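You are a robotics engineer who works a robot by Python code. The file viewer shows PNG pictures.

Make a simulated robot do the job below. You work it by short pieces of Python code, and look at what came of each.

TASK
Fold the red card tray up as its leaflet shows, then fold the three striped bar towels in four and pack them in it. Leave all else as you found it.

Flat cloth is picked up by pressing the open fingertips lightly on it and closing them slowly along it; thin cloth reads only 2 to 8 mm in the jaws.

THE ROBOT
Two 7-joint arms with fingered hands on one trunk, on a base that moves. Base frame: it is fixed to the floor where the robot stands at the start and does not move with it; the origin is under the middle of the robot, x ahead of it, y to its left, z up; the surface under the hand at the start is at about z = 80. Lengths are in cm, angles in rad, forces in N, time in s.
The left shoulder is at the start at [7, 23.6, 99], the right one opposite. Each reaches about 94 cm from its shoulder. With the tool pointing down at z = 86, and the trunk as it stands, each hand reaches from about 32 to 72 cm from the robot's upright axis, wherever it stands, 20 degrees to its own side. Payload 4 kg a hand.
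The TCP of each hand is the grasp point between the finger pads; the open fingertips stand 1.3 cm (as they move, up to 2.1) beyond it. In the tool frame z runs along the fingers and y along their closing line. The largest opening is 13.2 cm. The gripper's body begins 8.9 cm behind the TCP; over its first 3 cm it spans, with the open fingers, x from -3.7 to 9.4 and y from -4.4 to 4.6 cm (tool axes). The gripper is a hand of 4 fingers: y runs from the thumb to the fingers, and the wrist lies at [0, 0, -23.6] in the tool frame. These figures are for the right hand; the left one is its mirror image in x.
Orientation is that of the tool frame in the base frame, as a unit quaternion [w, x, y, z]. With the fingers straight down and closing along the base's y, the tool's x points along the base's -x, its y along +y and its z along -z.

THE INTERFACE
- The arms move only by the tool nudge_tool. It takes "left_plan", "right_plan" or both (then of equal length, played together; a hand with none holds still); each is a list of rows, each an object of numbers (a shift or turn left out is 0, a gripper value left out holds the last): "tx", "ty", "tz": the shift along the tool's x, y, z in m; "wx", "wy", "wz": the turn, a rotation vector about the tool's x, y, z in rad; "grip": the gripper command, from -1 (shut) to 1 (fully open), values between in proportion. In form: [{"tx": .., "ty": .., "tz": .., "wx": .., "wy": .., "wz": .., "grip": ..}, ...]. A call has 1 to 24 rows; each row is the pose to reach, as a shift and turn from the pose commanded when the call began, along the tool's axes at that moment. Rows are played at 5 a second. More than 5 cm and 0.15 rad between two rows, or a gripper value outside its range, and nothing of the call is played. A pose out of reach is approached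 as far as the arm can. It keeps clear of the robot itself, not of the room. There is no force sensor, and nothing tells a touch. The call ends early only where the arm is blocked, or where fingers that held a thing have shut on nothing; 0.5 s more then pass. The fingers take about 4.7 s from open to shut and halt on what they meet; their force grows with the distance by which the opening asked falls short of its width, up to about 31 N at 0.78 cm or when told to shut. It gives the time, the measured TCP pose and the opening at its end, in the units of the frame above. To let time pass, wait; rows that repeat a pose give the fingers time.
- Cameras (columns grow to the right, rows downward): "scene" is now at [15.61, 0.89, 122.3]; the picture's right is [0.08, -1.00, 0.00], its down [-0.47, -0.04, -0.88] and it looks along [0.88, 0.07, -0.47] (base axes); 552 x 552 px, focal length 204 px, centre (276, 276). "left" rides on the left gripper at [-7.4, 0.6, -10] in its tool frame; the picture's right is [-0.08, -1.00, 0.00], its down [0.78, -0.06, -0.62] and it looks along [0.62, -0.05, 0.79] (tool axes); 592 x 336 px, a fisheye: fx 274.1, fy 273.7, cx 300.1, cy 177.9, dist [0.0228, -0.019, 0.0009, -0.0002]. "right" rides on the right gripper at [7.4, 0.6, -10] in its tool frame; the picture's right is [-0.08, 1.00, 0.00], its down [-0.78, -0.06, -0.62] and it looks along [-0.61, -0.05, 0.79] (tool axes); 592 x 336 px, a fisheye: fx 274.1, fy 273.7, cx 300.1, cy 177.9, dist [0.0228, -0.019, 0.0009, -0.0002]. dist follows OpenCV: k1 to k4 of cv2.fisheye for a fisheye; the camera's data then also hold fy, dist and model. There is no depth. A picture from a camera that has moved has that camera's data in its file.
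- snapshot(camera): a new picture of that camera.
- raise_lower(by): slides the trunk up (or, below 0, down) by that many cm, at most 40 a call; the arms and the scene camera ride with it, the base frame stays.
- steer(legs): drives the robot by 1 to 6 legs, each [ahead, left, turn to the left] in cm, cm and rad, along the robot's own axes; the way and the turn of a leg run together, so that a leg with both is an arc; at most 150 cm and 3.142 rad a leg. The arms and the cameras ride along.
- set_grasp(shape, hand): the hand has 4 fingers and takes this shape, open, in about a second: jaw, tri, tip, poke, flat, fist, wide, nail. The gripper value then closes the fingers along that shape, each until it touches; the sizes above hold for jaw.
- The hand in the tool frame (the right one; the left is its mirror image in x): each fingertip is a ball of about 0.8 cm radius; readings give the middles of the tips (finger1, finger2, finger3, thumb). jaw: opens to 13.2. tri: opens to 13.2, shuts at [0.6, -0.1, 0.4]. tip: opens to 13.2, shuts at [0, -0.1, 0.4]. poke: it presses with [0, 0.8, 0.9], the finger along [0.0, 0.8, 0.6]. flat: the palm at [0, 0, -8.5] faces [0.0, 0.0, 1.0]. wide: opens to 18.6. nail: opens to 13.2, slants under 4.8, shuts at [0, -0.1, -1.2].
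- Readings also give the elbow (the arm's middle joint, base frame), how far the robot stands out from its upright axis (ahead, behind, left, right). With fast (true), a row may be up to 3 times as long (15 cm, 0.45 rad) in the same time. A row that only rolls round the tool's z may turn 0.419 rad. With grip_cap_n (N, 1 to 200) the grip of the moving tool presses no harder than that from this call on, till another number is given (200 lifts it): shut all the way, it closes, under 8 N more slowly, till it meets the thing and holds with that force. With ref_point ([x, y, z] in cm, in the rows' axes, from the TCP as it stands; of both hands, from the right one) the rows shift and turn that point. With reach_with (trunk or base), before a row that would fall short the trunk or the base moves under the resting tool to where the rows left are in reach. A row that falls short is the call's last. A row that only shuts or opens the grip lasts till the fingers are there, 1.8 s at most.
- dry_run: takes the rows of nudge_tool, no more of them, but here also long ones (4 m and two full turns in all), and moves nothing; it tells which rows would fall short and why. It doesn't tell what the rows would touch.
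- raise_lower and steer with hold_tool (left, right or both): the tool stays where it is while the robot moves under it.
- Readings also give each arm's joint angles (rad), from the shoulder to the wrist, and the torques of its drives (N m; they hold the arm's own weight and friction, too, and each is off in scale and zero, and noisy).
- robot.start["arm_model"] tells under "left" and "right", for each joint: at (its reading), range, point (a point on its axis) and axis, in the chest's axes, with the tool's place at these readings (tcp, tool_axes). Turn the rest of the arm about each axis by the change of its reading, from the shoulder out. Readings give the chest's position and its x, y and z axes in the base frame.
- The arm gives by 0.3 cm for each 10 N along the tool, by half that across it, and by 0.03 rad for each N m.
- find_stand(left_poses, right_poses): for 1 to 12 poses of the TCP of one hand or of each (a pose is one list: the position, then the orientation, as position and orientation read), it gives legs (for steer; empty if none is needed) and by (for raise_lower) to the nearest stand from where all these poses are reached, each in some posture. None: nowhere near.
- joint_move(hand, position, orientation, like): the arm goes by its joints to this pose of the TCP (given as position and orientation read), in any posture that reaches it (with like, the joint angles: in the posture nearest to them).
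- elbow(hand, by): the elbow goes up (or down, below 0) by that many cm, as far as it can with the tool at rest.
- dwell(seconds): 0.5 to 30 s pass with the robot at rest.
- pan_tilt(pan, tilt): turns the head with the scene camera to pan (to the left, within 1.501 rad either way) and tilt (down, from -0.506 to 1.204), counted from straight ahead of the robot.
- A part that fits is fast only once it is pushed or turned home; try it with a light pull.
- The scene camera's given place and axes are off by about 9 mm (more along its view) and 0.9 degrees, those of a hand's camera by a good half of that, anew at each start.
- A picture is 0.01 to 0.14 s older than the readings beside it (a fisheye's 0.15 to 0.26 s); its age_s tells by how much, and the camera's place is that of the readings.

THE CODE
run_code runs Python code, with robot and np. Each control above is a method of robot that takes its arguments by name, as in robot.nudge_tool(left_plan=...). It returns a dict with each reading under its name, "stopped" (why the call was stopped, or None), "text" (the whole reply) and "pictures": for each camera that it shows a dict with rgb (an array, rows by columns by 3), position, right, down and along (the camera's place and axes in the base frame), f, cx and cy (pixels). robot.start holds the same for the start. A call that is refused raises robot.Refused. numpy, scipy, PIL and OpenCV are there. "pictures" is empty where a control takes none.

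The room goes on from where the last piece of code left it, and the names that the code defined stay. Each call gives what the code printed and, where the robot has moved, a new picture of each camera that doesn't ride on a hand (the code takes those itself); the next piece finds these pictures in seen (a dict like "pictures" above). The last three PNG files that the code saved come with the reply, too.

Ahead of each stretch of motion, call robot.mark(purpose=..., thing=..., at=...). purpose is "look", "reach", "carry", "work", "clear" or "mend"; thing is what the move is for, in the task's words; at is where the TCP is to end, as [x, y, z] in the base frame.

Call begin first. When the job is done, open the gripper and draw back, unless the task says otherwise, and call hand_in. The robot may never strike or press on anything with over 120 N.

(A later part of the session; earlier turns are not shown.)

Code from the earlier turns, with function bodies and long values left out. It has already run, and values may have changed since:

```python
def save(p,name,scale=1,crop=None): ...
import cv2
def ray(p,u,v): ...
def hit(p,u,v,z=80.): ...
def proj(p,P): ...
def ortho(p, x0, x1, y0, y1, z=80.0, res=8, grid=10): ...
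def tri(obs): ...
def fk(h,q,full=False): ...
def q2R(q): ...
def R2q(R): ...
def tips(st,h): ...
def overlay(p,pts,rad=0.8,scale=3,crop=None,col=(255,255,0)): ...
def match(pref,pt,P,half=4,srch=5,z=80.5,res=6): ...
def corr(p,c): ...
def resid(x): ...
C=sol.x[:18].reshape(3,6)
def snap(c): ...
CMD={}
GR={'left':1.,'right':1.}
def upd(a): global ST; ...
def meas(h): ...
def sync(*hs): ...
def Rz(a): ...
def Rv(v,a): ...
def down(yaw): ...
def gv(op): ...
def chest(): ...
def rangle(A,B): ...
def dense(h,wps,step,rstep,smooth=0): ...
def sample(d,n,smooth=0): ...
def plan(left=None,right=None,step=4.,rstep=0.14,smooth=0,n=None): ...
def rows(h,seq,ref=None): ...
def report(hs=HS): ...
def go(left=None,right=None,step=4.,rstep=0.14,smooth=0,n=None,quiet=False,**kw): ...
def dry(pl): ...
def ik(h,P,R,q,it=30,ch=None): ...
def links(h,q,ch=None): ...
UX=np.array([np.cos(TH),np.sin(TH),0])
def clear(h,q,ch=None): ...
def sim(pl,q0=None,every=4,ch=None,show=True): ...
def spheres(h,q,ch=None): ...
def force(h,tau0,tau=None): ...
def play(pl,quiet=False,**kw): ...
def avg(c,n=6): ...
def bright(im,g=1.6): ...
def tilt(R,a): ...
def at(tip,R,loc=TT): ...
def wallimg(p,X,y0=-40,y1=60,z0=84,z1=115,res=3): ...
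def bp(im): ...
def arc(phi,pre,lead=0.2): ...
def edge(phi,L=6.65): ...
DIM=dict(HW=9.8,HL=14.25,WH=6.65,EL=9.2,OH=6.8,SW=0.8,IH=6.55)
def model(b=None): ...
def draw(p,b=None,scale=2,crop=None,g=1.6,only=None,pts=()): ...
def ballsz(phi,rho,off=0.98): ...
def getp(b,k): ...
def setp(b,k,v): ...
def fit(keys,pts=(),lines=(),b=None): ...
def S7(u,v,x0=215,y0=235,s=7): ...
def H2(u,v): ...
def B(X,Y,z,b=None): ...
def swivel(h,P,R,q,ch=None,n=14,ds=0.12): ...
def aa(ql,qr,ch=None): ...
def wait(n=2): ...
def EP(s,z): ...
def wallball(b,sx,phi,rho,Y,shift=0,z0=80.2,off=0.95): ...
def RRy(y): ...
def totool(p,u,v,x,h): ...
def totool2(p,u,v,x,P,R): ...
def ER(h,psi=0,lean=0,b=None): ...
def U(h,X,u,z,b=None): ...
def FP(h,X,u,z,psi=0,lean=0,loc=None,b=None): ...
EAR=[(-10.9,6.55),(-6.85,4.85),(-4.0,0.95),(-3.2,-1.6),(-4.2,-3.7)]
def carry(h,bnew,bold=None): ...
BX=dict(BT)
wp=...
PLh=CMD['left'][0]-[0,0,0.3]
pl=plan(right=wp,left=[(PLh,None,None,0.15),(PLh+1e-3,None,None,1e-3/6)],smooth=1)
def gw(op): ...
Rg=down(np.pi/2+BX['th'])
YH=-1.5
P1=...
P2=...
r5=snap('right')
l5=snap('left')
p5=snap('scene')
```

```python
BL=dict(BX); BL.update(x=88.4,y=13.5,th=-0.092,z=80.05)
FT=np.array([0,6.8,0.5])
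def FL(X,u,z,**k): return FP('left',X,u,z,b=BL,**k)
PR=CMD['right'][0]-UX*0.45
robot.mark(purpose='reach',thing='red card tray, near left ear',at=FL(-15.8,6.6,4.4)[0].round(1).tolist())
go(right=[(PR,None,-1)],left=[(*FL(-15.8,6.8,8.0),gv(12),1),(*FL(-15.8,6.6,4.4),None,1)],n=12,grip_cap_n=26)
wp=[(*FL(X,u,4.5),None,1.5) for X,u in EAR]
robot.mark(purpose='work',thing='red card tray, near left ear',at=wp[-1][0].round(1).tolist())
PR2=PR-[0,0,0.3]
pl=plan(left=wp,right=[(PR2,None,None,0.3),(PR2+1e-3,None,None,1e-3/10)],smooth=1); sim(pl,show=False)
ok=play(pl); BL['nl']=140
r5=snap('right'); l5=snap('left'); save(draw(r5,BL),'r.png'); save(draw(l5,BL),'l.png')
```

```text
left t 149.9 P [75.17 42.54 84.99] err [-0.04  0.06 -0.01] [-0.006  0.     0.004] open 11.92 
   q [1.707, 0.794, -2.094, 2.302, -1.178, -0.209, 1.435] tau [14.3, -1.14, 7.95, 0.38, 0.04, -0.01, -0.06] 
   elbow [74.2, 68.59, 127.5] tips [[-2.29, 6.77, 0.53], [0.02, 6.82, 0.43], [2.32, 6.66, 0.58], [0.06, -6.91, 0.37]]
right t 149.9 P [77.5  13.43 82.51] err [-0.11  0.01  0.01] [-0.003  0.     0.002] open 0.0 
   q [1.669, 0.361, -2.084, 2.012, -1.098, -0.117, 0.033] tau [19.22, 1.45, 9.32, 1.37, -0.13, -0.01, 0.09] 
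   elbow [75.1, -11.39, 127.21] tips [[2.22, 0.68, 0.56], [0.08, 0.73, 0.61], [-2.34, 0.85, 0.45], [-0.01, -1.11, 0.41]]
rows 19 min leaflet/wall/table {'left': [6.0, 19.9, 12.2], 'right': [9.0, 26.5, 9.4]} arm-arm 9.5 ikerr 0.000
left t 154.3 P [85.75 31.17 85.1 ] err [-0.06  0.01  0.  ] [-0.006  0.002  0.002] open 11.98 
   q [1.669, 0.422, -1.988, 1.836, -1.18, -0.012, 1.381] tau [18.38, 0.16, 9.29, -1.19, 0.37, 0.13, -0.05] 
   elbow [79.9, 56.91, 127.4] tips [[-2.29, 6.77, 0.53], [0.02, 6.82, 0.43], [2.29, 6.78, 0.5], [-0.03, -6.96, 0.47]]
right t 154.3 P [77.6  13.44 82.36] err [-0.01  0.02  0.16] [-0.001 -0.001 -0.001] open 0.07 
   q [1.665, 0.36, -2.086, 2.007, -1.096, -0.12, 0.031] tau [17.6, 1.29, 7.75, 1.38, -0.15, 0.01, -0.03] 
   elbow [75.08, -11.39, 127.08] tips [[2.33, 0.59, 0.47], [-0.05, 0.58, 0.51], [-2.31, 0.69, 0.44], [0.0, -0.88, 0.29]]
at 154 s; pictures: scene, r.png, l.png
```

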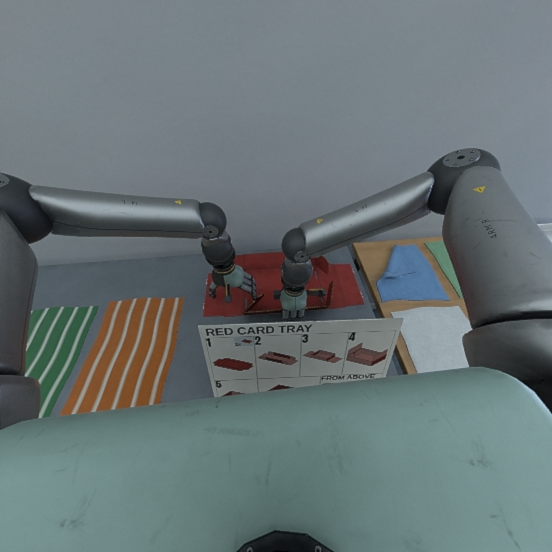

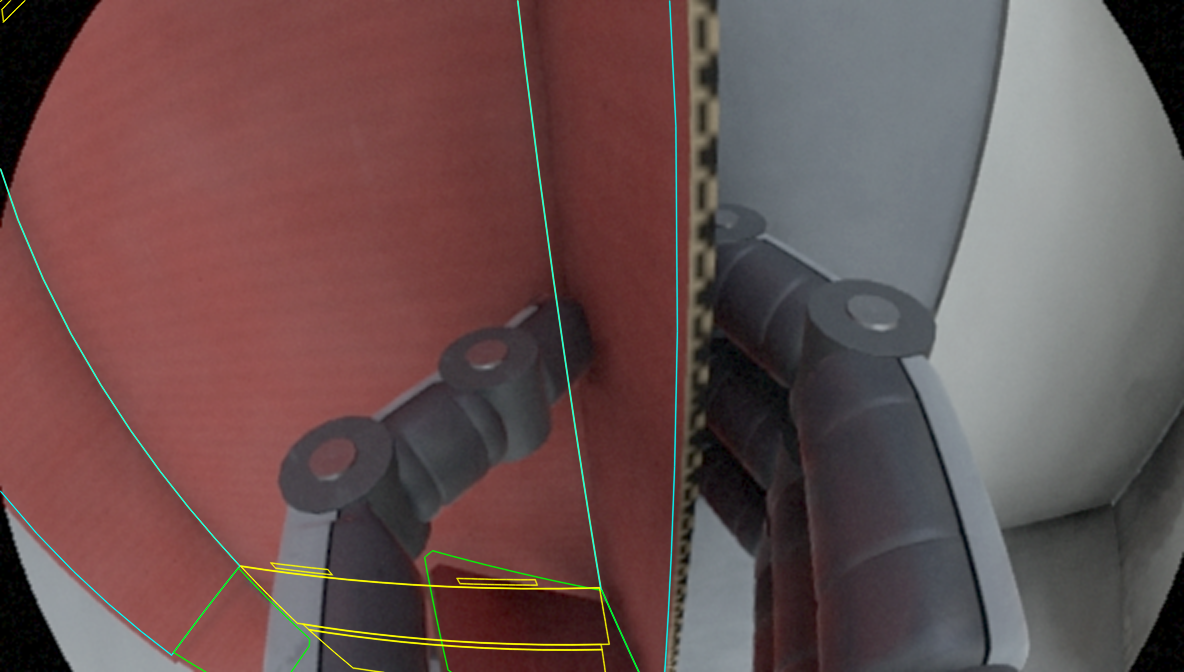

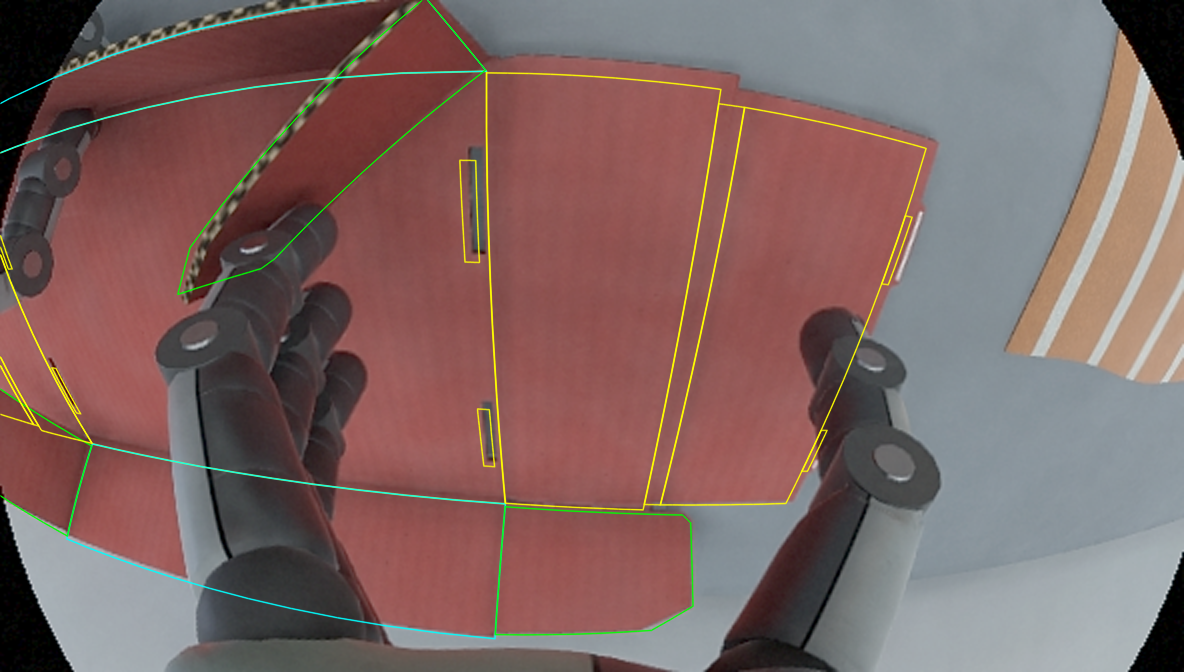

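```python
import inspect
print(BX); print(BL); print(EAR); print(CMD); print(GR)
p=snap('scene'); save(p['rgb'],'s.png',2)
pl_=snap('left'); save(pl_['rgb'],'l.png',2)
```

```text
{'x': 88.55, 'y': 14.0, 'th': -0.085, 'z': 80.15, 'near': 69, 'far': 69, 'nl': 0, 'nr': 68, 'fl': 0, 'fr': 68, 'L': [0, 0, 0], 'R': [0, 0, 0]}
{'x': 88.4, 'y': 13.5, 'th': -0.092, 'z': 80.05, 'near': 69, 'far': 69, 'nl': 140, 'nr': 68, 'fl': 0, 'fr': 68, 'L': [0, 0, 0], 'R': [0, 0, 0]}
[(-10.9, 6.55), (-6.85, 4.85), (-4.0, 0.95), (-3.2, -1.6), (-4.2, -3.7)]
{'left': (array([85.81171111, 31.16248172, 85.1       ]), array([[ 0.99577098, -0.09187027,  0.        ],
       [-0.09187027, -0.99577098, -0.        ],
       [ 0.        ,  0.        , -1.        ]])), 'right': (array([77.61256907, 13.42441581, 82.201     ]), array([[-0.08489768, -0.99638967,  0.        ],
       [-0.99638967,  0.08489768,  0.        ],
       [-0.        ,  0.        , -1.        ]]))}
{'left': 0.8181818181818183, 'right': -1.0}
at 154 s; pictures: s.png, l.png
```

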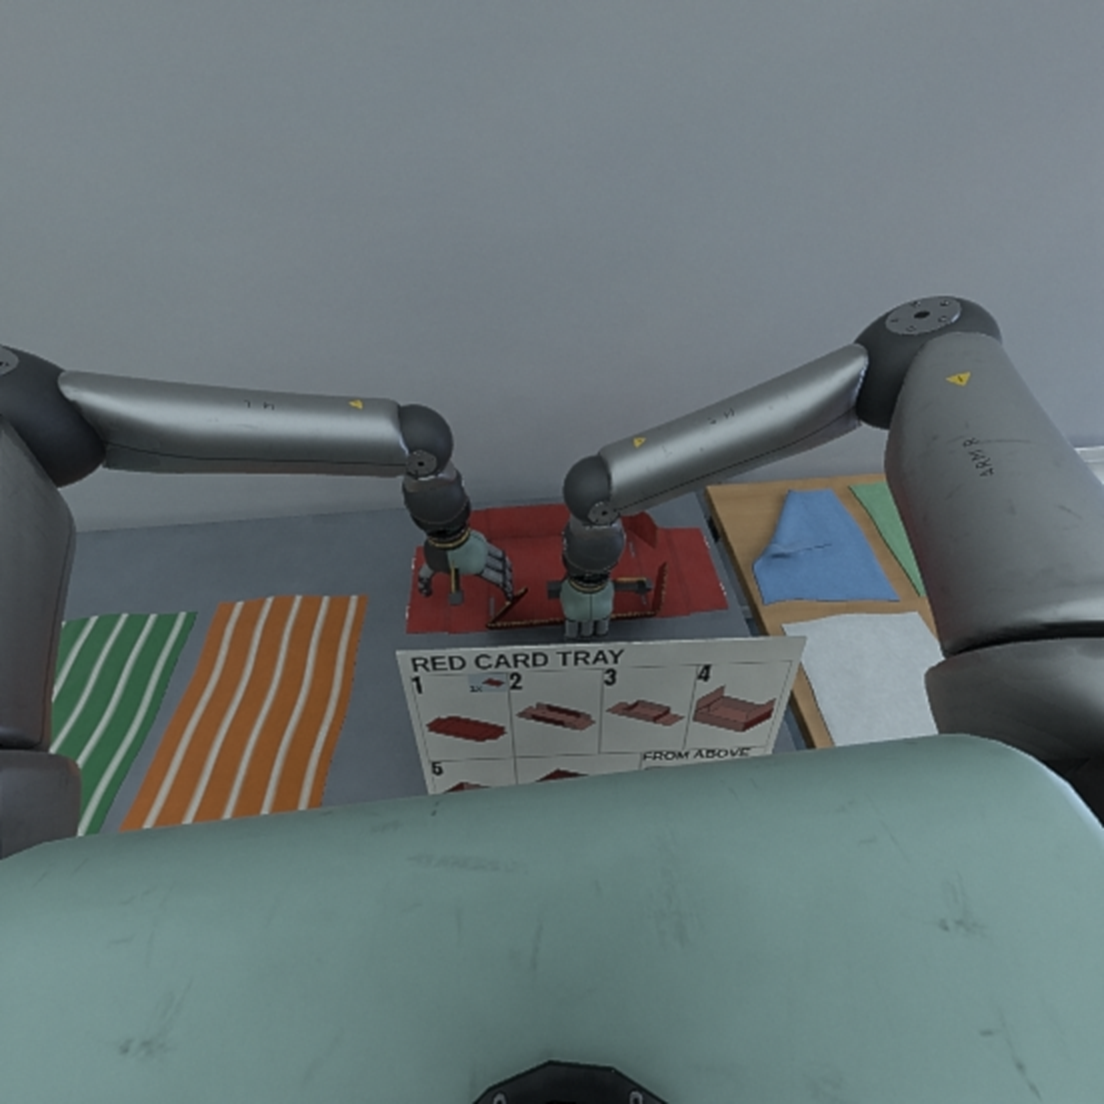

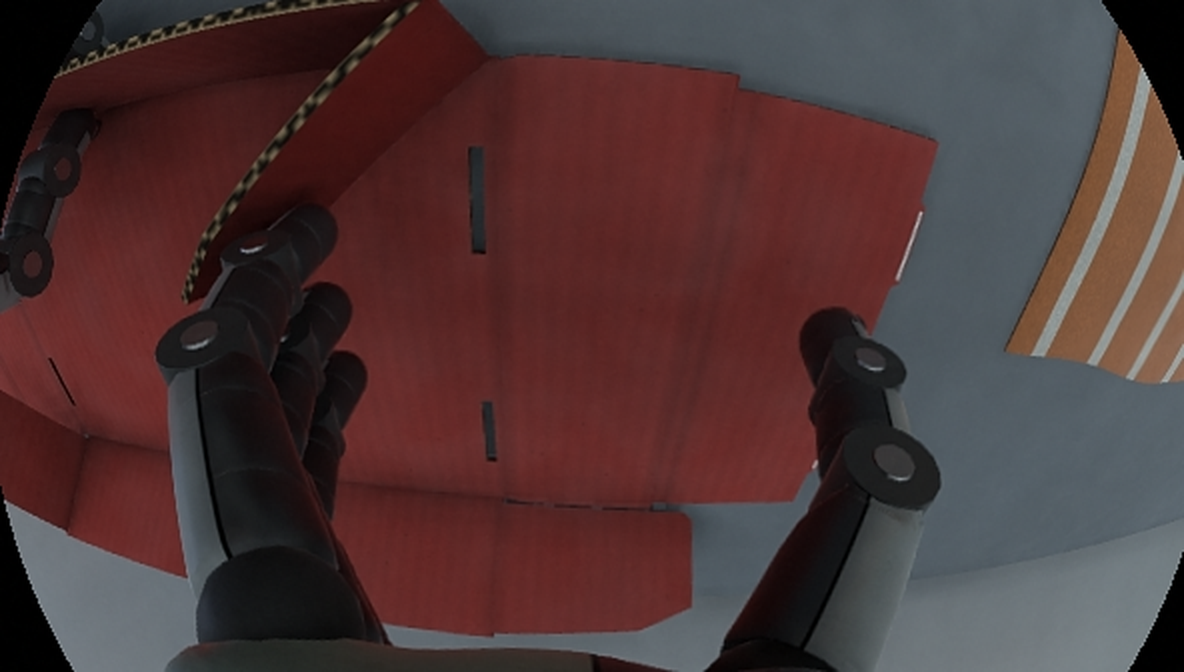

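```python
g=GR['left']
W1=[(*FL(-3.2,-1,4.6),g),(*FL(-3.2,6.5,5),g),(*FL(6,8.5,8.5,lean=5),g),(*FL(15.6,6.8,8,lean=11),g),(*FL(15.6,6.6,4.6,lean=11),g)]
pl1=plan(left=W1,step=3.5)
q=sim(pl1,every=2)
print(DIM)
m=model(BL); print(m['fl'].round(1))
for w in W1: print(w[0].round(1))
```

```text
1 left [ 1.7   0.57 -2.03  1.85 -1.16 -0.    1.24] e0.000 elbow [ 78.  62. 128.] clr [13.2 19.6 12.6]
3 left [ 1.74  0.65 -2.05  1.8  -1.16  0.02  1.11] e0.000 elbow [ 77.  64. 129.] clr [16.2 17.3 13.9]
5 left [ 1.77  0.61 -2.05  1.63 -1.15  0.07  0.99] e0.000 elbow [ 77.  63. 130.] clr [20.6 11.9 16.2]
7 left [ 1.74  0.5  -2.06  1.4  -1.09  0.09  0.91] e0.000 elbow [ 79.  60. 129.] clr [20.7  6.2 15.8]
9 left [ 1.66  0.41 -2.08  1.23 -1.01  0.08  0.86] e0.000 elbow [ 80.  57. 127.] clr [19.   3.4 12. ]
rows 10 min leaflet/wall/table {'left': [11.2, 3.4, 12.0]} arm-arm 12.8 ikerr 0.000
{'HW': 9.8, 'HL': 14.25, 'WH': 6.65, 'EL': 9.2, 'OH': 6.8, 'SW': 0.8, 'IH': 6.55}
[[ 99.5  26.8  80.2]
 [100.3  35.5  80.2]
 [100.5  35.9  80.6]
 [102.   35.8  84.5]
 [102.3  33.8  85.6]
 [101.8  26.6  86.1]]
[87.1 33.8 85.2]
[87.7 41.2 85.6]
[97.  42.4 89.1]
[106.4  39.8  88.6]
[106.4  39.6  85.2]
at 154 s; pictures: none, as the robot has not moved
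```

```python
BL['x']-=0.2; BL['y']+=0.3
W1=[(*FL(-3.2,-1,4.6),g),(*FL(-3.2,6.5,5),g),(*FL(6,8.5,8.5,lean=5),g),(*FL(15.6,6.8,8,lean=11),g)]
robot.mark(purpose='reach',thing='far left ear of the red card tray',at=FL(15.6,6.6,4.6,lean=11)[0].tolist())
go(left=W1,step=3.5)
BL['nl']=68
pl_=snap('left'); save(draw(pl_,BL,2,pts=[U('left',X,6.6,4.6,BL) for X in (13.3,15.6,17.9)]),'l.png')
```

```text
left t 156.6 P [106.16  40.12  88.6 ] err [-0.04  0.01  0.01] [-0.003  0.002  0.001] open 11.96 
   q [1.721, 0.457, -2.056, 1.306, -1.066, 0.093, 0.867] tau [22.92, 0.16, 8.99, -2.62, 0.34, -0.13, -0.03] 
   elbow [79.41, 58.19, 128.9] tips [[-2.29, 6.77, 0.53], [0.02, 6.82, 0.43], [2.29, 6.78, 0.5], [-0.02, -6.86, 0.42]]
at 157 s; pictures: scene, l.png
```

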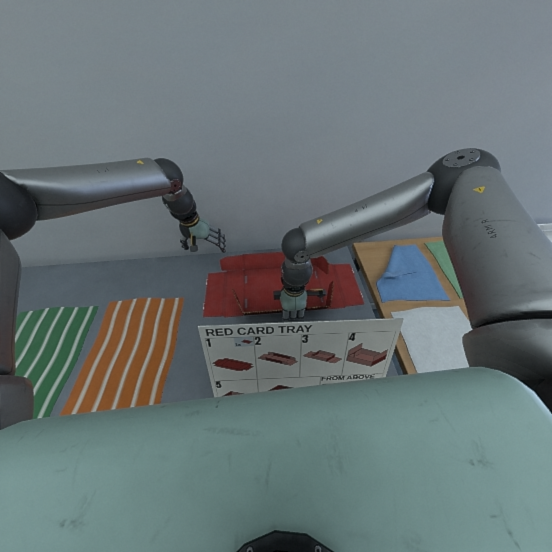

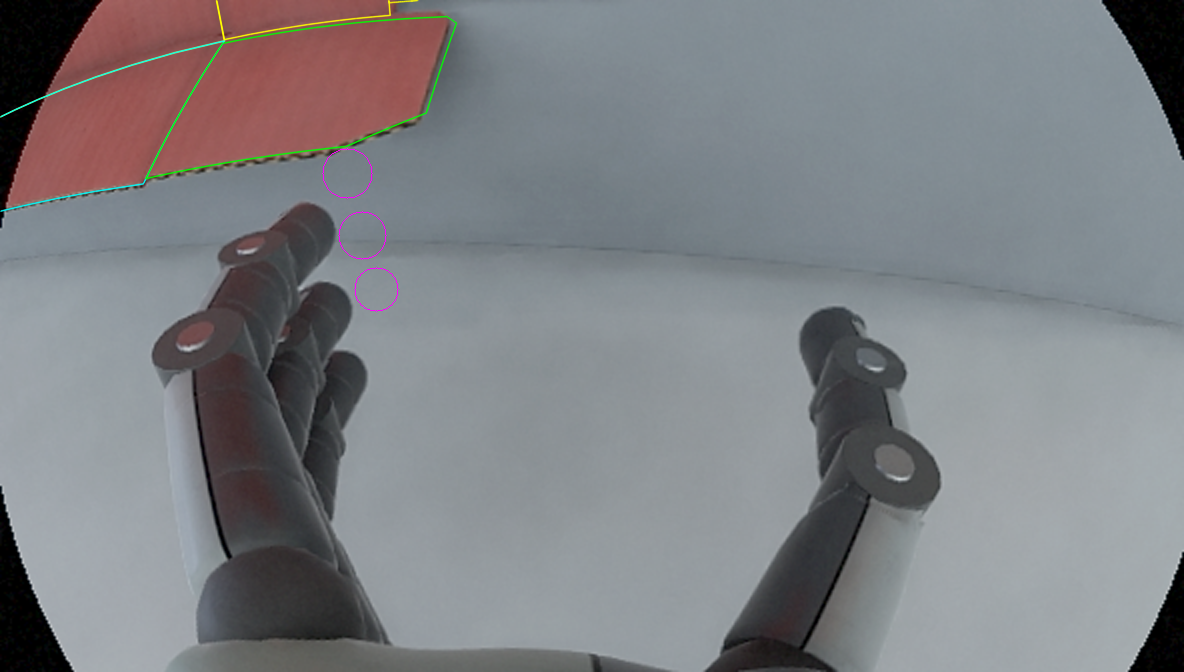

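```python
robot.mark(purpose='work',thing='far left ear of the red card tray',at=FL(4.2,-3.7,4.6)[0].tolist())
W2=[(*FL(15.7,6.6,4.6,lean=11),g)]+[(*FL(-X,u,4.6,lean=ln),g,2.5) for (X,u),ln in zip(EAR,(7,3,0,0,0))]
pl2=plan(left=W2,step=3)
q=sim(pl2,every=3)
play(pl2)
BL['fl']=140
pl_=snap('left'); save(draw(pl_,BL,2),'l.png')
p=snap('scene'); save(draw(p,BL,4,crop=(180,220,400,340)),'s.png')
```

```text
2 left [ 1.67  0.48 -2.06  1.39 -1.07  0.07  0.91] e0.000 elbow [ 79.  59. 127.] clr [19.9  7.1 12.3]
5 left [ 1.67  0.47 -2.03  1.52 -1.15  0.09  1.05] e0.000 elbow [ 80.  58. 127.] clr [19.7 11.8 12.4]
8 left [ 1.65  0.33 -1.99  1.48 -1.18  0.11  1.15] e0.000 elbow [ 81.  54. 127.] clr [16.6 12.7 12.4]
rows 9 min leaflet/wall/table {'left': [16.4, 3.5, 12.2]} arm-arm 12.3 ikerr 0.000
left t 158.8 P [93.86 30.66 85.2 ] err [-0.12 -0.03  0.  ] [-0.002  0.002  0.002] open 11.96 
   q [1.658, 0.332, -1.997, 1.503, -1.176, 0.108, 1.164] tau [21.41, 0.16, 9.63, -1.7, 0.37, -0.09, -0.08] 
   elbow [80.61, 53.79, 127.2] tips [[-2.29, 6.77, 0.53], [0.02, 6.82, 0.43], [2.29, 6.73, 0.6], [0.0, -6.97, 0.42]]
at 159 s; pictures: scene, l.png, s.png
```

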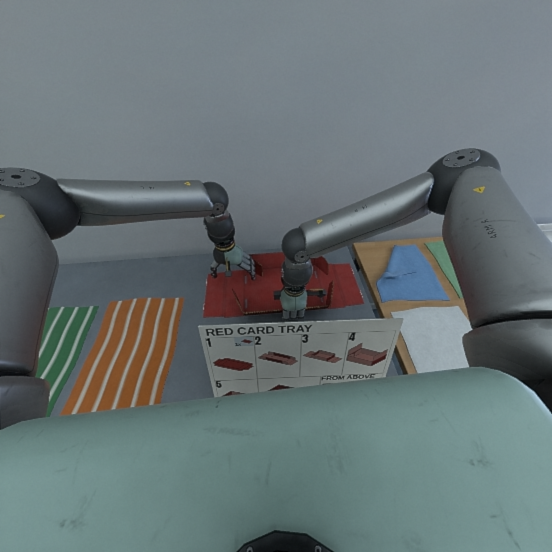

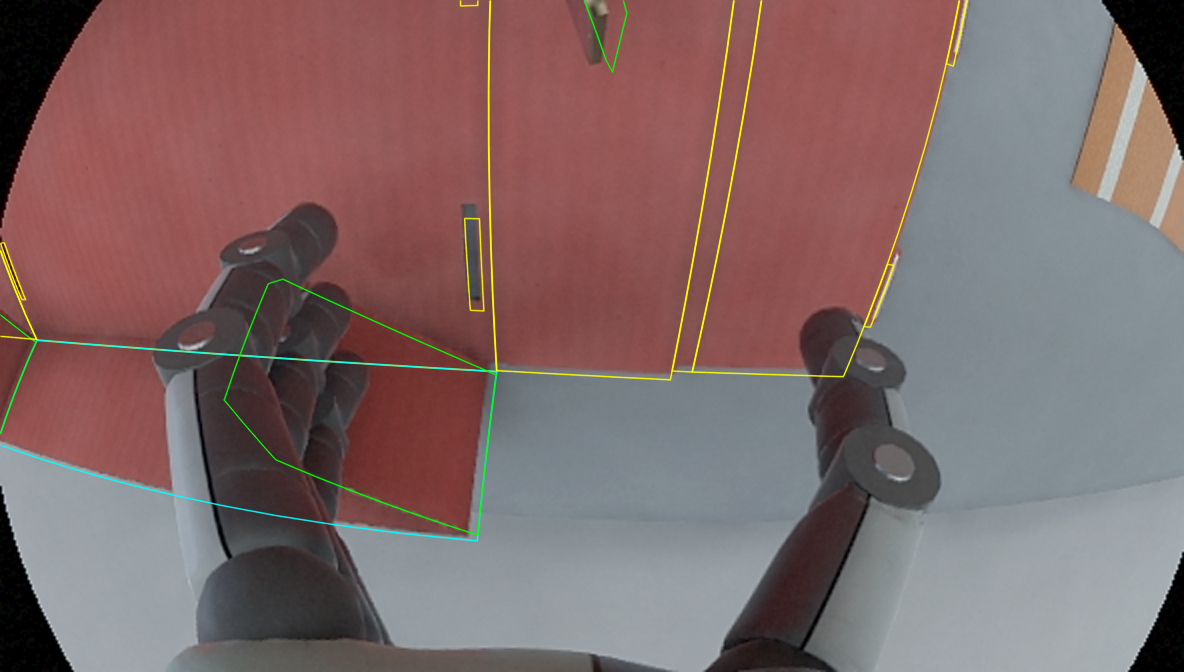

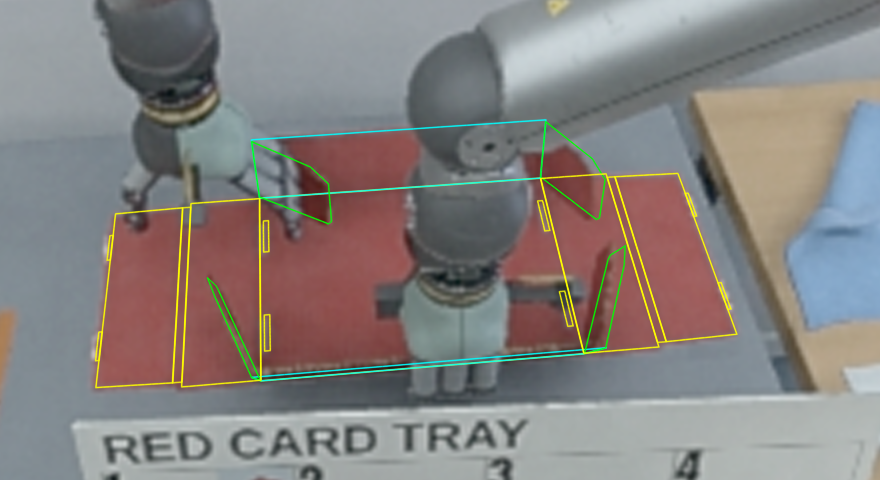

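```python
BL['fl']=68
report()
pr=snap('right'); 
BX.update(nl=68,fl=68)
save(draw(pr,BX,2),'r.png')
def TILT(tau,b=None,dz=0,P0=None,R0=None):
    b=b or BX; O=B(0,-14.25,80.15,b); ax=Rz(b['th'])@[1,0,0]; Rt=Rv(ax,np.radians(tau))
    return O+Rt@(P0-O)+[0,0,dz],Rt@R0
PH,RH=meas('right')[0].copy(),CMD['right'][1].copy()
Wt=[(*TILT(t,P0=PH,R0=RH),-1) for t in range(0,91,10)]
plt_=plan(right=Wt,step=3,rstep=0.12)
q=sim(plt_,every=1)
print([ (j['range']) for j in robot.start['arm_model']['right']['joints']] if 'joints' in robot.start['arm_model']['right'] else robot.start['arm_model']['right'])
print(dry(plt_))
```

```text
left t 158.8 P [93.86 30.66 85.2 ] err [-0.12 -0.03  0.  ] [-0.002  0.002  0.002] open 11.96 
   q [1.658, 0.332, -1.997, 1.503, -1.176, 0.108, 1.164] tau [21.41, 0.16, 9.63, -1.7, 0.37, -0.09, -0.08] 
   elbow [80.61, 53.79, 127.2] tips [[-2.29, 6.77, 0.53], [0.02, 6.82, 0.43], [2.29, 6.73, 0.6], [0.0, -6.97, 0.42]]
right t 158.8 P [77.57 13.39 82.35] err [-0.04 -0.03  0.15] [-0.001 -0.001  0.002] open 0.08 
   q [1.665, 0.36, -2.086, 2.007, -1.096, -0.122, 0.031] tau [17.83, 1.32, 8.06, 1.08, 0.04, -0.15, 0.02] 
   elbow [75.09, -11.3, 127.1] tips [[2.33, 0.59, 0.47], [-0.05, 0.58, 0.51], [-2.31, 0.69, 0.44], [0.0, -0.88, 0.29]]
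0 right [ 1.67  0.48 -2.07  2.06 -1.02 -0.12 -0.05] e0.000 elbow [ 74. -15. 127.] clr [ 9.1 26.6 10.8]
1 right [ 1.68  0.61 -2.06  2.11 -0.94 -0.11 -0.14] e0.000 elbow [ 71. -19. 127.] clr [ 9.3 26.8 11.6]
2 right [ 1.68  0.75 -2.05  2.15 -0.86 -0.08 -0.25] e0.000 elbow [ 68. -23. 127.] clr [ 9.2 27.  11.7]
3 right [ 1.67  0.88 -2.05  2.18 -0.78 -0.02 -0.35] e0.000 elbow [ 65. -26. 127.] clr [ 8.8 27.5 11.7]
4 right [ 1.66  0.99 -2.05  2.18 -0.7   0.06 -0.46] e0.000 elbow [ 62. -28. 126.] clr [ 8.4 27.8 11.5]
5 right [ 1.64  1.1  -2.05  2.17 -0.63  0.15 -0.55] e0.000 elbow [ 59. -30. 125.] clr [ 8.3 27.8 11.2]
6 right [ 1.62  1.19 -2.06  2.15 -0.56  0.26 -0.64] e0.000 elbow [ 56. -31. 125.] clr [ 8.4 27.8 10.6]
7 right [ 1.59  1.26 -2.07  2.11 -0.49  0.39 -0.71] e0.000 elbow [ 53. -32. 124.] clr [ 8.9 27.9  9.9]
8 right [ 1.55  1.31 -2.08  2.06 -0.42  0.52 -0.76] e0.000 elbow [ 52. -33. 124.] clr [ 9.7 27.9  9.1]
9 right [ 1.5   1.34 -2.09  2.   -0.33  0.66 -0.8 ] e0.000 elbow [ 51. -33. 123.] clr [10.6 27.9  8. ]
10 right [ 1.44  1.35 -2.09  1.93 -0.23  0.8  -0.81] e0.000 elbow [ 50. -33. 123.] clr [11.6 27.9  6.9]
11 right [ 1.37  1.34 -2.09  1.85 -0.09  0.94 -0.78] e0.000 elbow [ 50. -33. 122.] clr [12.7 27.9  5.6]
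12 right [ 1.26  1.32 -2.07  1.76  0.09  1.08 -0.71] e0.000 elbow [ 50. -33. 121.] clr [13.8 27.9  4.3]
13 right [ 1.08  1.28 -1.98  1.65  0.33  1.21 -0.57] e0.000 elbow [ 51. -32. 118.] clr [14.8 27.9  2.9]
rows 14 min leaflet/wall/table {'right': [8.3, 26.6, 2.9]} arm-arm 13.5 ikerr 0.000
{'at': [2.5426, 0.2988, -2.437, 1.34687, -1.409, 0.97913, 0.70703], 'range': [[-1.15192, 2.96706], [-0.40143, 2.56563], [-2.56563, 2.56563], [0.03491, 2.51327], [-1.46608, 1.46608], [-2.00713, 2.00713], [-3.00197, 3.00197]], 'point': [[6.67, -16.25, 0.05], [6.67, -23.57, 0.04], [12.26, -26.64, 8.29], [27.61, -31.86, 26.68], [52.23, -18.12, 26.84], [56.47, -23.08, 22.48], [56.48, -23.08, 16.98]], 'axis': [[0.0, -1.0, -0.0002], [0.8278, 0.0001, -0.561], [0.5362, -0.2945, 0.791], [-0.4103, 0.728, 0.5492], [0.359, -0.4246, 0.8311], [0.7613, 0.6484, 0.0025], [0.0032, 0.0001, -1.0]], 'slides': [False, False, False, False, False, False, False], 'tcp': [56.54, -23.07, -1.16], 'tool_axes': [[-1.0, 0.0015, -0.0032], [0.0015, 1.0, 0.0001], [0.0032, 0.0001, -1.0]]}
every row is in reach
right fingertips at the last pose, as now bent (base frame): [[75.6, -0.9, 90.5], [75.6, -0.9, 92.8], [75.6, -1.0, 95.1], [77.1, -1.2, 92.8]]
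None
at 159 s; pictures: scene, r.png
```

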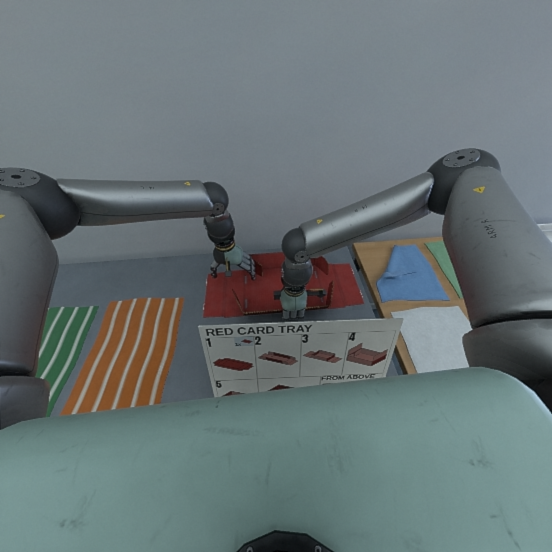

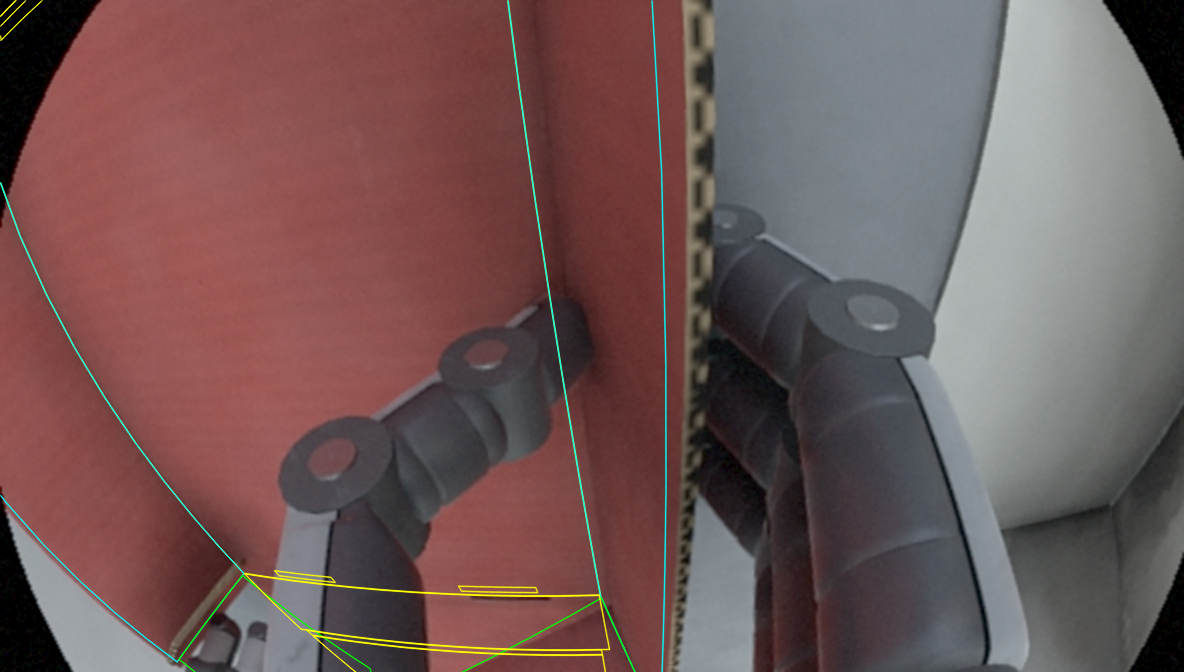

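```python
p=snap('scene')
ims=[snap('scene')['rgb'].astype(float) for _ in range(5)]
p['rgb']=np.mean(ims,0).astype(np.uint8)
P,R=meas('right')
pts=[P+R@np.array(v) for v in [(2.3,4,-4.3),(0,4,-4.3),(-2.3,4,-4.3),(2.3,2.9,-1.5),(0,2.9,-1.5),(-2.3,2.9,-1.5),(7.4,.6,-10)]]
save(draw(p,BX,8,crop=(235,260,375,325),pts=pts,only=['base','R','L']),'s.png')
save(bright(pr,1.6),'r.png',4,crop=(60,250,360,336))
print(C)
```

```text
[[-0.02683701  0.00679804  0.00412572 -0.33556644 -0.23915609 -2.08510329]
 [ 0.00556367  0.00377207  0.01026849  0.52033622  0.31629538 -1.1172491 ]
 [ 0.00131702 -0.00477135  0.00088436  0.27698619  0.1241783   0.76395763]]
at 159 s; pictures: s.png, r.png
```

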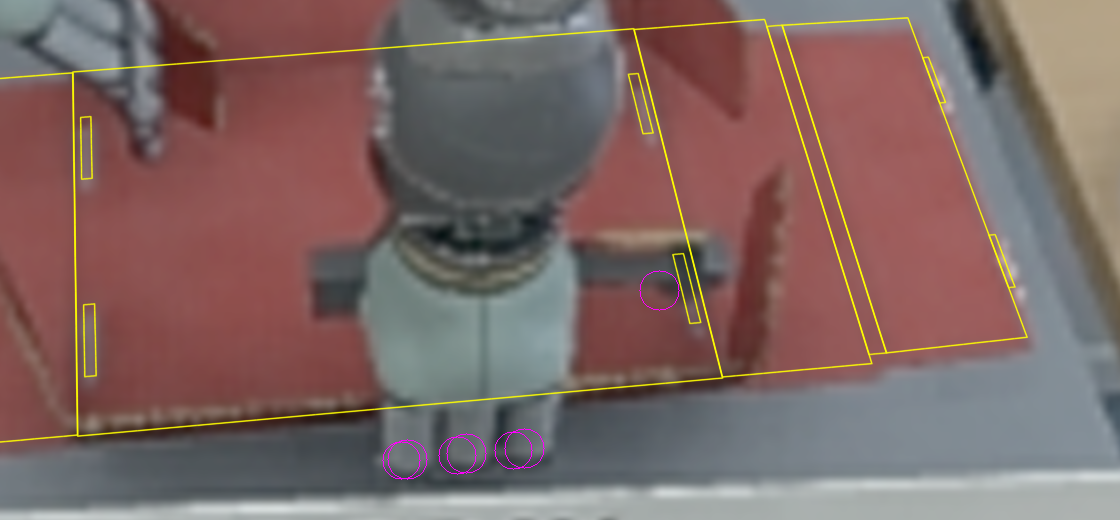

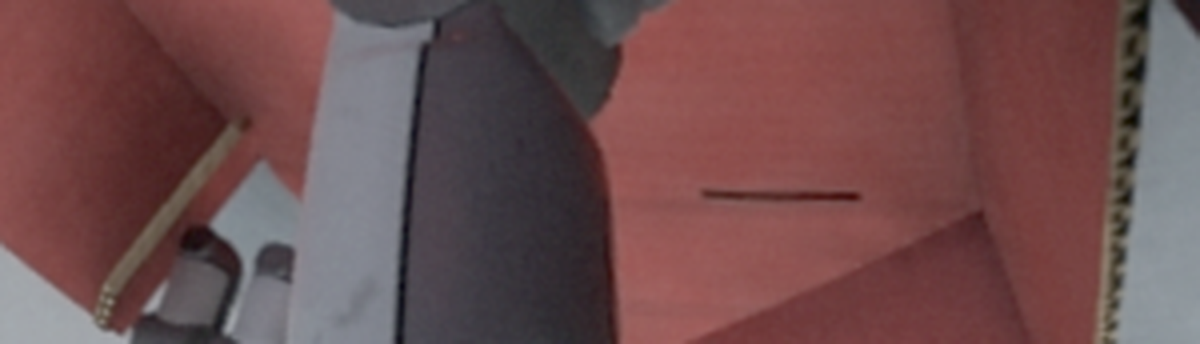

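```python
from scipy.optimize import minimize
OPS=np.array([0,4.9,7.5,12,13.2])
OUT=np.array([[[.8,.5],[2.9,-1.5],[4,-4.3],[3,-9],[-1,.4],[-1.7,-1.6],[-3.9,-4.2],[-3,-9]],
 [[3.3,.5],[4.7,-1.5],[5.4,-4.8],[3,-9],[-3.35,.4],[-3.6,-1.7],[-5.3,-4.7],[-3,-9]],
 [[4.55,.5],[5.5,-2.1],[5.7,-5.2],[3,-9],[-4.7,.4],[-4.7,-1.8],[-5.7,-5],[-3,-9]],
 [[6.8,.5],[6.7,-2.2],[5.9,-5.2],[3,-9],[-6.9,.4],[-6.4,-1.8],[-5.5,-5],[-3,-9]],
 [[7.4,.5],[6.8,-2.2],[5.9,-5.2],[3,-9],[-7.6,.4],[-6.7,-1.8],[-5.5,-5],[-3,-9]]])
def outl(op): return np.array([[np.interp(op,OPS,OUT[:,i,k]) for k in (0,1)] for i in range(8)])
def hand2(T,psi,op):
    o=outl(op); a=np.radians(psi); A=np.array([[-np.cos(a),np.sin(a)],[-np.sin(a),-np.cos(a)]])
    return np.array(T)+(o-o[4])@A
SEG=[(0,1,.82),(1,2,.95),(2,3,1.0),(4,5,.82),(5,6,.95),(6,7,1.0),(3,7,.6)]
def panel(th,h0=(0,0.05)):
    f=np.cumsum(np.radians(th)); P=[np.array(h0,float)]
    for L,a in zip((6.8,.8,6.55),f): P.append(P[-1]+L*np.array([np.cos(a),np.sin(a)]))
    return np.array(P)
def samp(P): return np.concatenate([np.linspace(P[0],P[1],35),np.linspace(P[2],P[3],35)])
def dists(S,H):
    D=[]
    for i,j,r in SEG:
        d=H[j]-H[i]; t=np.clip((S-H[i])@d/(d@d),0,1); D.append((np.linalg.norm(S-H[i]-t[:,None]*d,axis=1)-r-.15).min())
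    return np.array(D)
def solve2(H,th,rest,h0=(0,.05)):
    def E(x):
        r=np.maximum(rest,x/2); e=(0.45*(x-r)**2/2+0.45*(r**2-rest**2)/2).sum()*np.pi/180   # N cm
        e+=(0.15*max(0,x[0]-42)**2/2+10*max(0,x[0]-93)**2)*np.pi/180
        P=panel(x,h0); e+=40*(np.minimum(dists(samp(P),H),0)**2).sum()+40*min(P[3,1]-.2,0)**2
        return e
    x=np.array(th,float)
    for _ in range(2): x=minimize(E,x,method='L-BFGS-B',bounds=[(v-6,v+6) for v in x]).x
    return x,np.maximum(rest,x/2)
def run2(K,th=(0,0,0),rest=(0,0,0),n=14,name='p.png'):
    th=np.array(th,float); rest=np.array(rest,float); S=16; ims=[]
    for k in range(1,len(K)):
        for s in np.linspace(0,1,n+1)[1:]:
            v=np.array(K[k-1],float)*(1-s)+np.array(K[k],float)*s; H=hand2(v[:2],v[2],v[3]); th,rest=solve2(H,th,rest)
        P=panel(th); D=dists(samp(P),H)
        print(K[k],'th',th.round(0),'tip',H[0].round(1),'edge',P[3].round(1),'gaps',D.round(1),'low %.1f'%(H[4:7,1].min()-.9))
        im=np.full((20*S,28*S,3),255,np.uint8); f=lambda q:(int((q[0]+10)*S),int((19-q[1])*S))
        cv2.line(im,f((-10,0)),f((18,0)),(0,0,0),1)
        for i,j,r in SEG: cv2.line(im,f(H[i]),f(H[j]),(120,120,120),int(2*r*S))
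        for i in range(3): cv2.line(im,f(P[i]),f(P[i+1]),(220,0,0),int(.3*S))
        ims.append(im)
    while len(ims)%3: ims.append(ims[0]*0+255)
    save(np.vstack([np.hstack(ims[i:i+3]) for i in range(0,len(ims),3)]),name)
    return th,rest
K=[(19,2.3,30,6),(15.5,2.3,50,6),(12.5,2.3,62,6),(8.5,2.6,68,5.7),(4.9,3.4,68,5.5),(2.6,4.4,62,5.3),(0.95,4.8,50,5),(0.95,4.4,36,5),(0.95,3.8,18,4),(0.95,3.3,6,2.4),(0.95,3.0,0,1.0)]
run2(K)
```

```text
(15.5, 2.3, 50, 6) th [0. 0. 0.] tip [10.4  8.2] edge [14.1  0.2] gaps [ 7.1  9.3 11.6  1.5  3.5  6.5 11.2] low 1.4
(12.5, 2.3, 62, 6) th [0. 0. 0.] tip [8.8 9.1] edge [14.1  0.2] gaps [ 8.  10.  11.7  1.2  1.9  3.7  8.9] low 1.4
(8.5, 2.6, 68, 5.7) th [0. 0. 0.] tip [5.6 9.5] edge [14.1  0.2] gaps [ 8.4 10.3 11.1  1.5  1.7  1.7  6.4] low 1.7
(4.9, 3.4, 68, 5.5) th [0. 0. 0.] tip [ 2.1 10.1] edge [14.1  0.2] gaps [ 9.  10.9 11.8  2.3  2.5  2.4  6.6] low 2.5
(2.6, 4.4, 62, 5.3) th [0. 0. 0.] tip [-0.8 10.6] edge [14.1  0.2] gaps [ 9.6 11.6 13.3  3.4  4.   4.   8.4] low 3.5
(0.95, 4.8, 50, 5) th [0. 0. 0.] tip [-3.5  9.9] edge [14.1  0.2] gaps [ 9.5 11.4 13.7  3.8  4.8  5.4 10.3] low 3.9
(0.95, 4.4, 36, 5) th [0. 0. 0.] tip [-4.6  8.3] edge [14.1  0.2] gaps [ 8.4 10.5 12.9  3.4  4.8  6.2 11.4] low 3.5
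(0.95, 3.8, 18, 4) th [0. 0. 0.] tip [-4.6  5.5] edge [14.1  0.2] gaps [ 6.1  8.4 11.1  2.8  4.5  6.7 11.9] low 2.9
(0.95, 3.3, 6, 2.4) th [0. 0. 0.] tip [-3.2  3.6] edge [14.1  0.2] gaps [ 3.8  6.4  9.2  2.3  4.1  6.6 11.7] low 2.4
(0.95, 3.0, 0, 1.0) th [0. 0. 0.] tip [-1.8  2.9] edge [14.1  0.2] gaps [ 2.4  5.1  8.   2.   3.9  6.5 11.6] low 2.1
at 159 s; pictures: p.png
```

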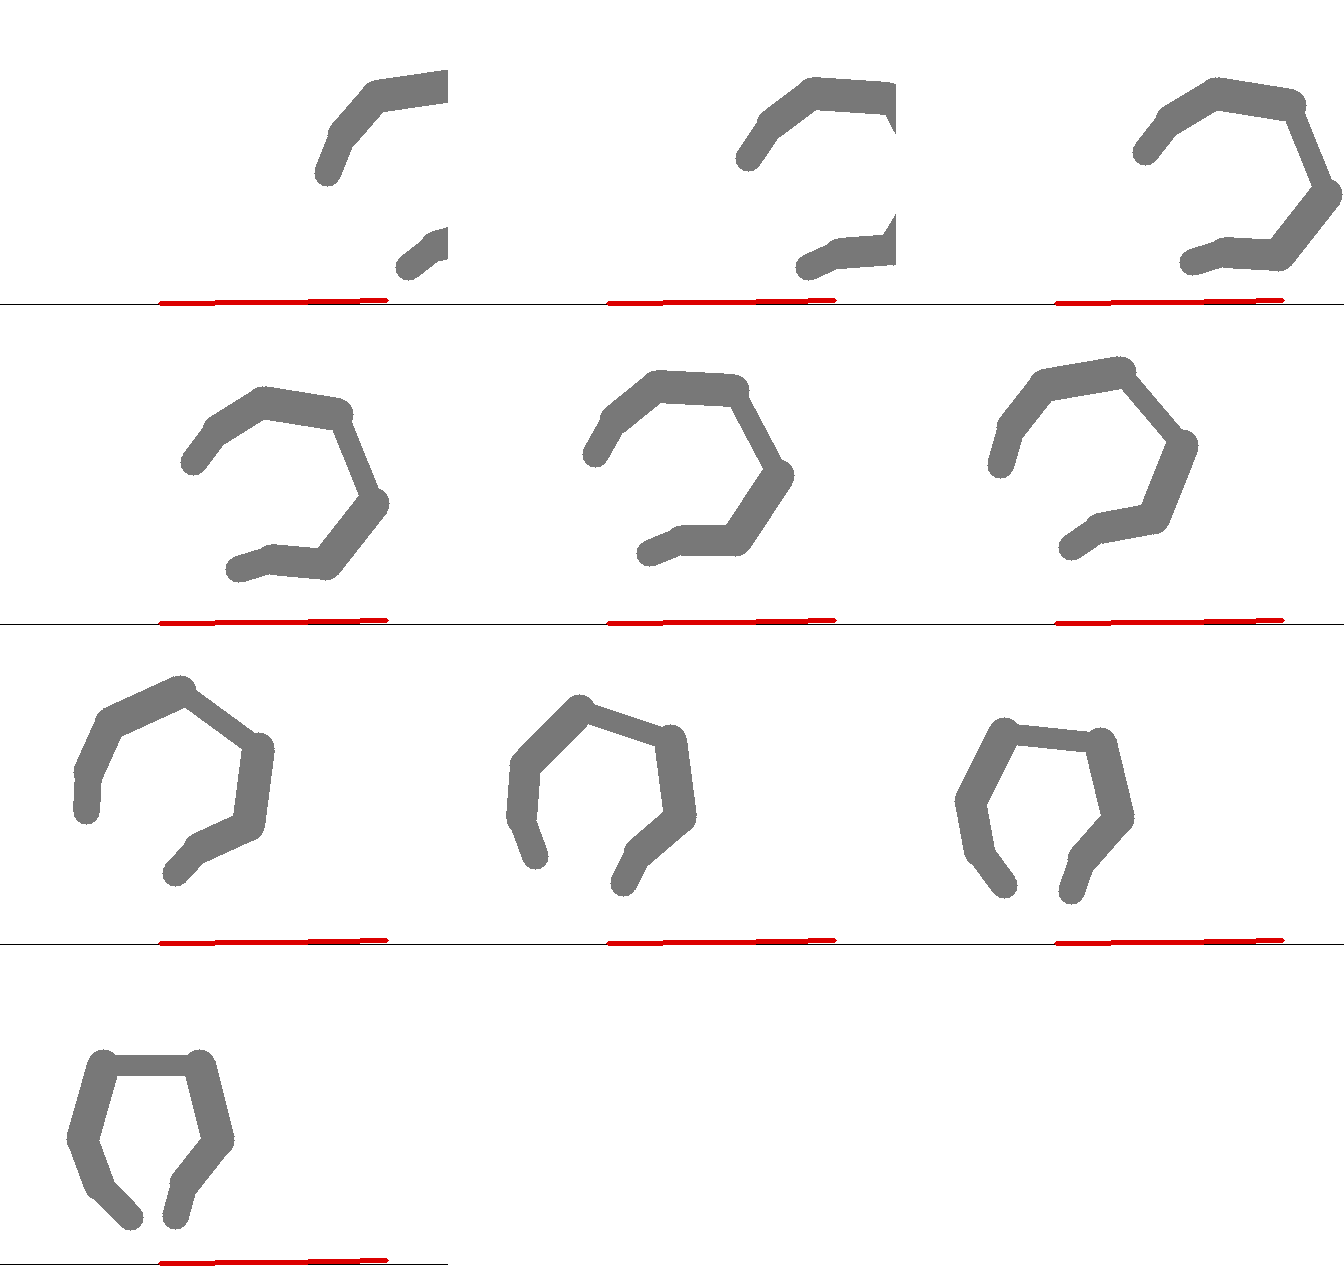

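```python
def solve2(H,th,rest,tau=0):
    t=np.radians(tau); h0=(-28.5*(1-np.cos(t)),.05+28.5*np.sin(t)); off=np.array([tau,0,0])
    def E(x):
        r=np.maximum(rest,x/2); e=(0.45*(x-r)**2/2+0.45*(r**2-rest**2)/2).sum()*np.pi/180   # N cm
        e+=(0.15*max(0,x[0]-42)**2/2+10*max(0,x[0]-93)**2)*np.pi/180
        P=panel(x+off,h0); e+=40*(np.minimum(dists(samp(P),H),0)**2).sum()+40*min(P[3,1]-.2,0)**2
        return e
    x=np.array(th,float)
    for _ in range(2): x=minimize(E,x,method='L-BFGS-B',bounds=[(v-3,v+3) for v in x]).x
    return x,np.maximum(rest,x/2),panel(x+off,h0)
def run2(K,th=(0,0,0),rest=(0,0,0),n=24,name='p.png'):
    th=np.array(th,float); rest=np.array(rest,float); S=14; ims=[]
    K=[tuple(k)+(0,)*(5-len(k)) for k in K]
    for k in range(1,len(K)):
        for s in np.linspace(0,1,n+1)[1:]:
            v=np.array(K[k-1],float)*(1-s)+np.array(K[k],float)*s; H=hand2(v[:2],v[2],v[3]); th,rest,P=solve2(H,th,rest,v[4])
        D=dists(samp(P),H)
        print(K[k],'th',th.round(0),'tip',H[0].round(1),'edge',P[3].round(1),'gaps',D.round(1),'low %.1f'%(H[4:7,1].min()-.9))
        im=np.full((20*S,28*S,3),255,np.uint8); f=lambda q:(int((q[0]+10)*S),int((19-q[1])*S))
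        cv2.line(im,f((-10,0)),f((18,0)),(0,0,0),1)
        for i,j,r in SEG: cv2.line(im,f(H[i]),f(H[j]),(120,120,120),int(2*r*S))
        for i in range(3): cv2.line(im,f(P[i]),f(P[i+1]),(220,0,0),int(.3*S))
        ims.append(im)
    while len(ims)%3: ims.append(ims[0]*0+255)
    save(np.vstack([np.hstack(ims[i:i+3]) for i in range(0,len(ims),3)]),name)
    return th,rest
K=[(11,2.2,62,5.5,25),(11,2.2,62,5.5,14),(10.5,2.2,62,5.5,7),(9.5,2.2,64,5.5,0),(7,2.8,68,5.5),(4.9,3.4,68,5.5),(2.6,4.4,62,5.3),(0.95,4.8,50,5),(0.95,4.4,36,5),(0.95,3.8,18,4),(0.95,3.3,6,2.4),(0.95,3.0,0,1.0)]
run2(K)
```

```text
(11, 2.2, 62, 5.5, 14) th [11.  6.  5.] tip [7.5 8.6] edge [11.3 14.1] gaps [ 0.3  0.  -0.   8.5  8.8  9.2  4.4] low 1.3
(10.5, 2.2, 62, 5.5, 7) th [31. 12. 10.] tip [7.  8.6] edge [ 8.9 14. ] gaps [ 0.1 -0.   1.2  6.7  7.5 10.3  6.2] low 1.3
(9.5, 2.2, 64, 5.5, 0) th [47. 20. 16.] tip [6.2 8.7] edge [ 5.7 12.3] gaps [-0.   1.   3.5  4.6  6.   9.2  8.6] low 1.3
(7, 2.8, 68, 5.5, 0) th [54. 29. 23.] tip [4.2 9.5] edge [ 2.3 12.7] gaps [-0.   1.8  4.9  3.1  4.4  7.7  9.7] low 1.9
(4.9, 3.4, 68, 5.5, 0) th [53. 41. 35.] tip [ 2.1 10.1] edge [-0.2 11.3] gaps [-0.   2.3  5.5  1.   2.1  5.4  8.4] low 2.5
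(2.6, 4.4, 62, 5.3, 0) th [70. 39. 34.] tip [-0.8 10.6] edge [-3.1 11.2] gaps [-0.   2.3  5.5 -0.   1.4  4.6  7.8] low 3.5
(0.95, 4.8, 50, 5, 0) th [90. 35. 31.] tip [-3.5  9.9] edge [-6.4 10.2] gaps [-0.   2.3  5.5 -0.   1.6  4.9  8. ] low 3.9
(0.95, 4.4, 36, 5, 0) th [90. 49. 42.] tip [-4.6  8.3] edge [-7.1  7.3] gaps [-0.   2.3  5.3 -0.   1.2  4.3  7.1] low 3.5
(0.95, 3.8, 18, 4, 0) th [89. 66. 60.] tip [-4.6  5.5] edge [-5.9  3.3] gaps [-0.   2.2  4.7 -0.1  0.7  3.4  5.9] low 2.9
(0.95, 3.3, 6, 2.4, 0) th [88. 80. 76.] tip [-3.2  3.6] edge [-3.4  1.1] gaps [-0.1  2.2  4.  -0.1  0.4  2.6  5.1] low 2.4
(0.95, 3.0, 0, 1.0, 0) th [87. 88. 88.] tip [-1.8  2.9] edge [-1.2  0.4] gaps [-0.1  2.   3.3 -0.2  0.2  2.3  4.7] low 2.1
at 159 s; pictures: p.png
```

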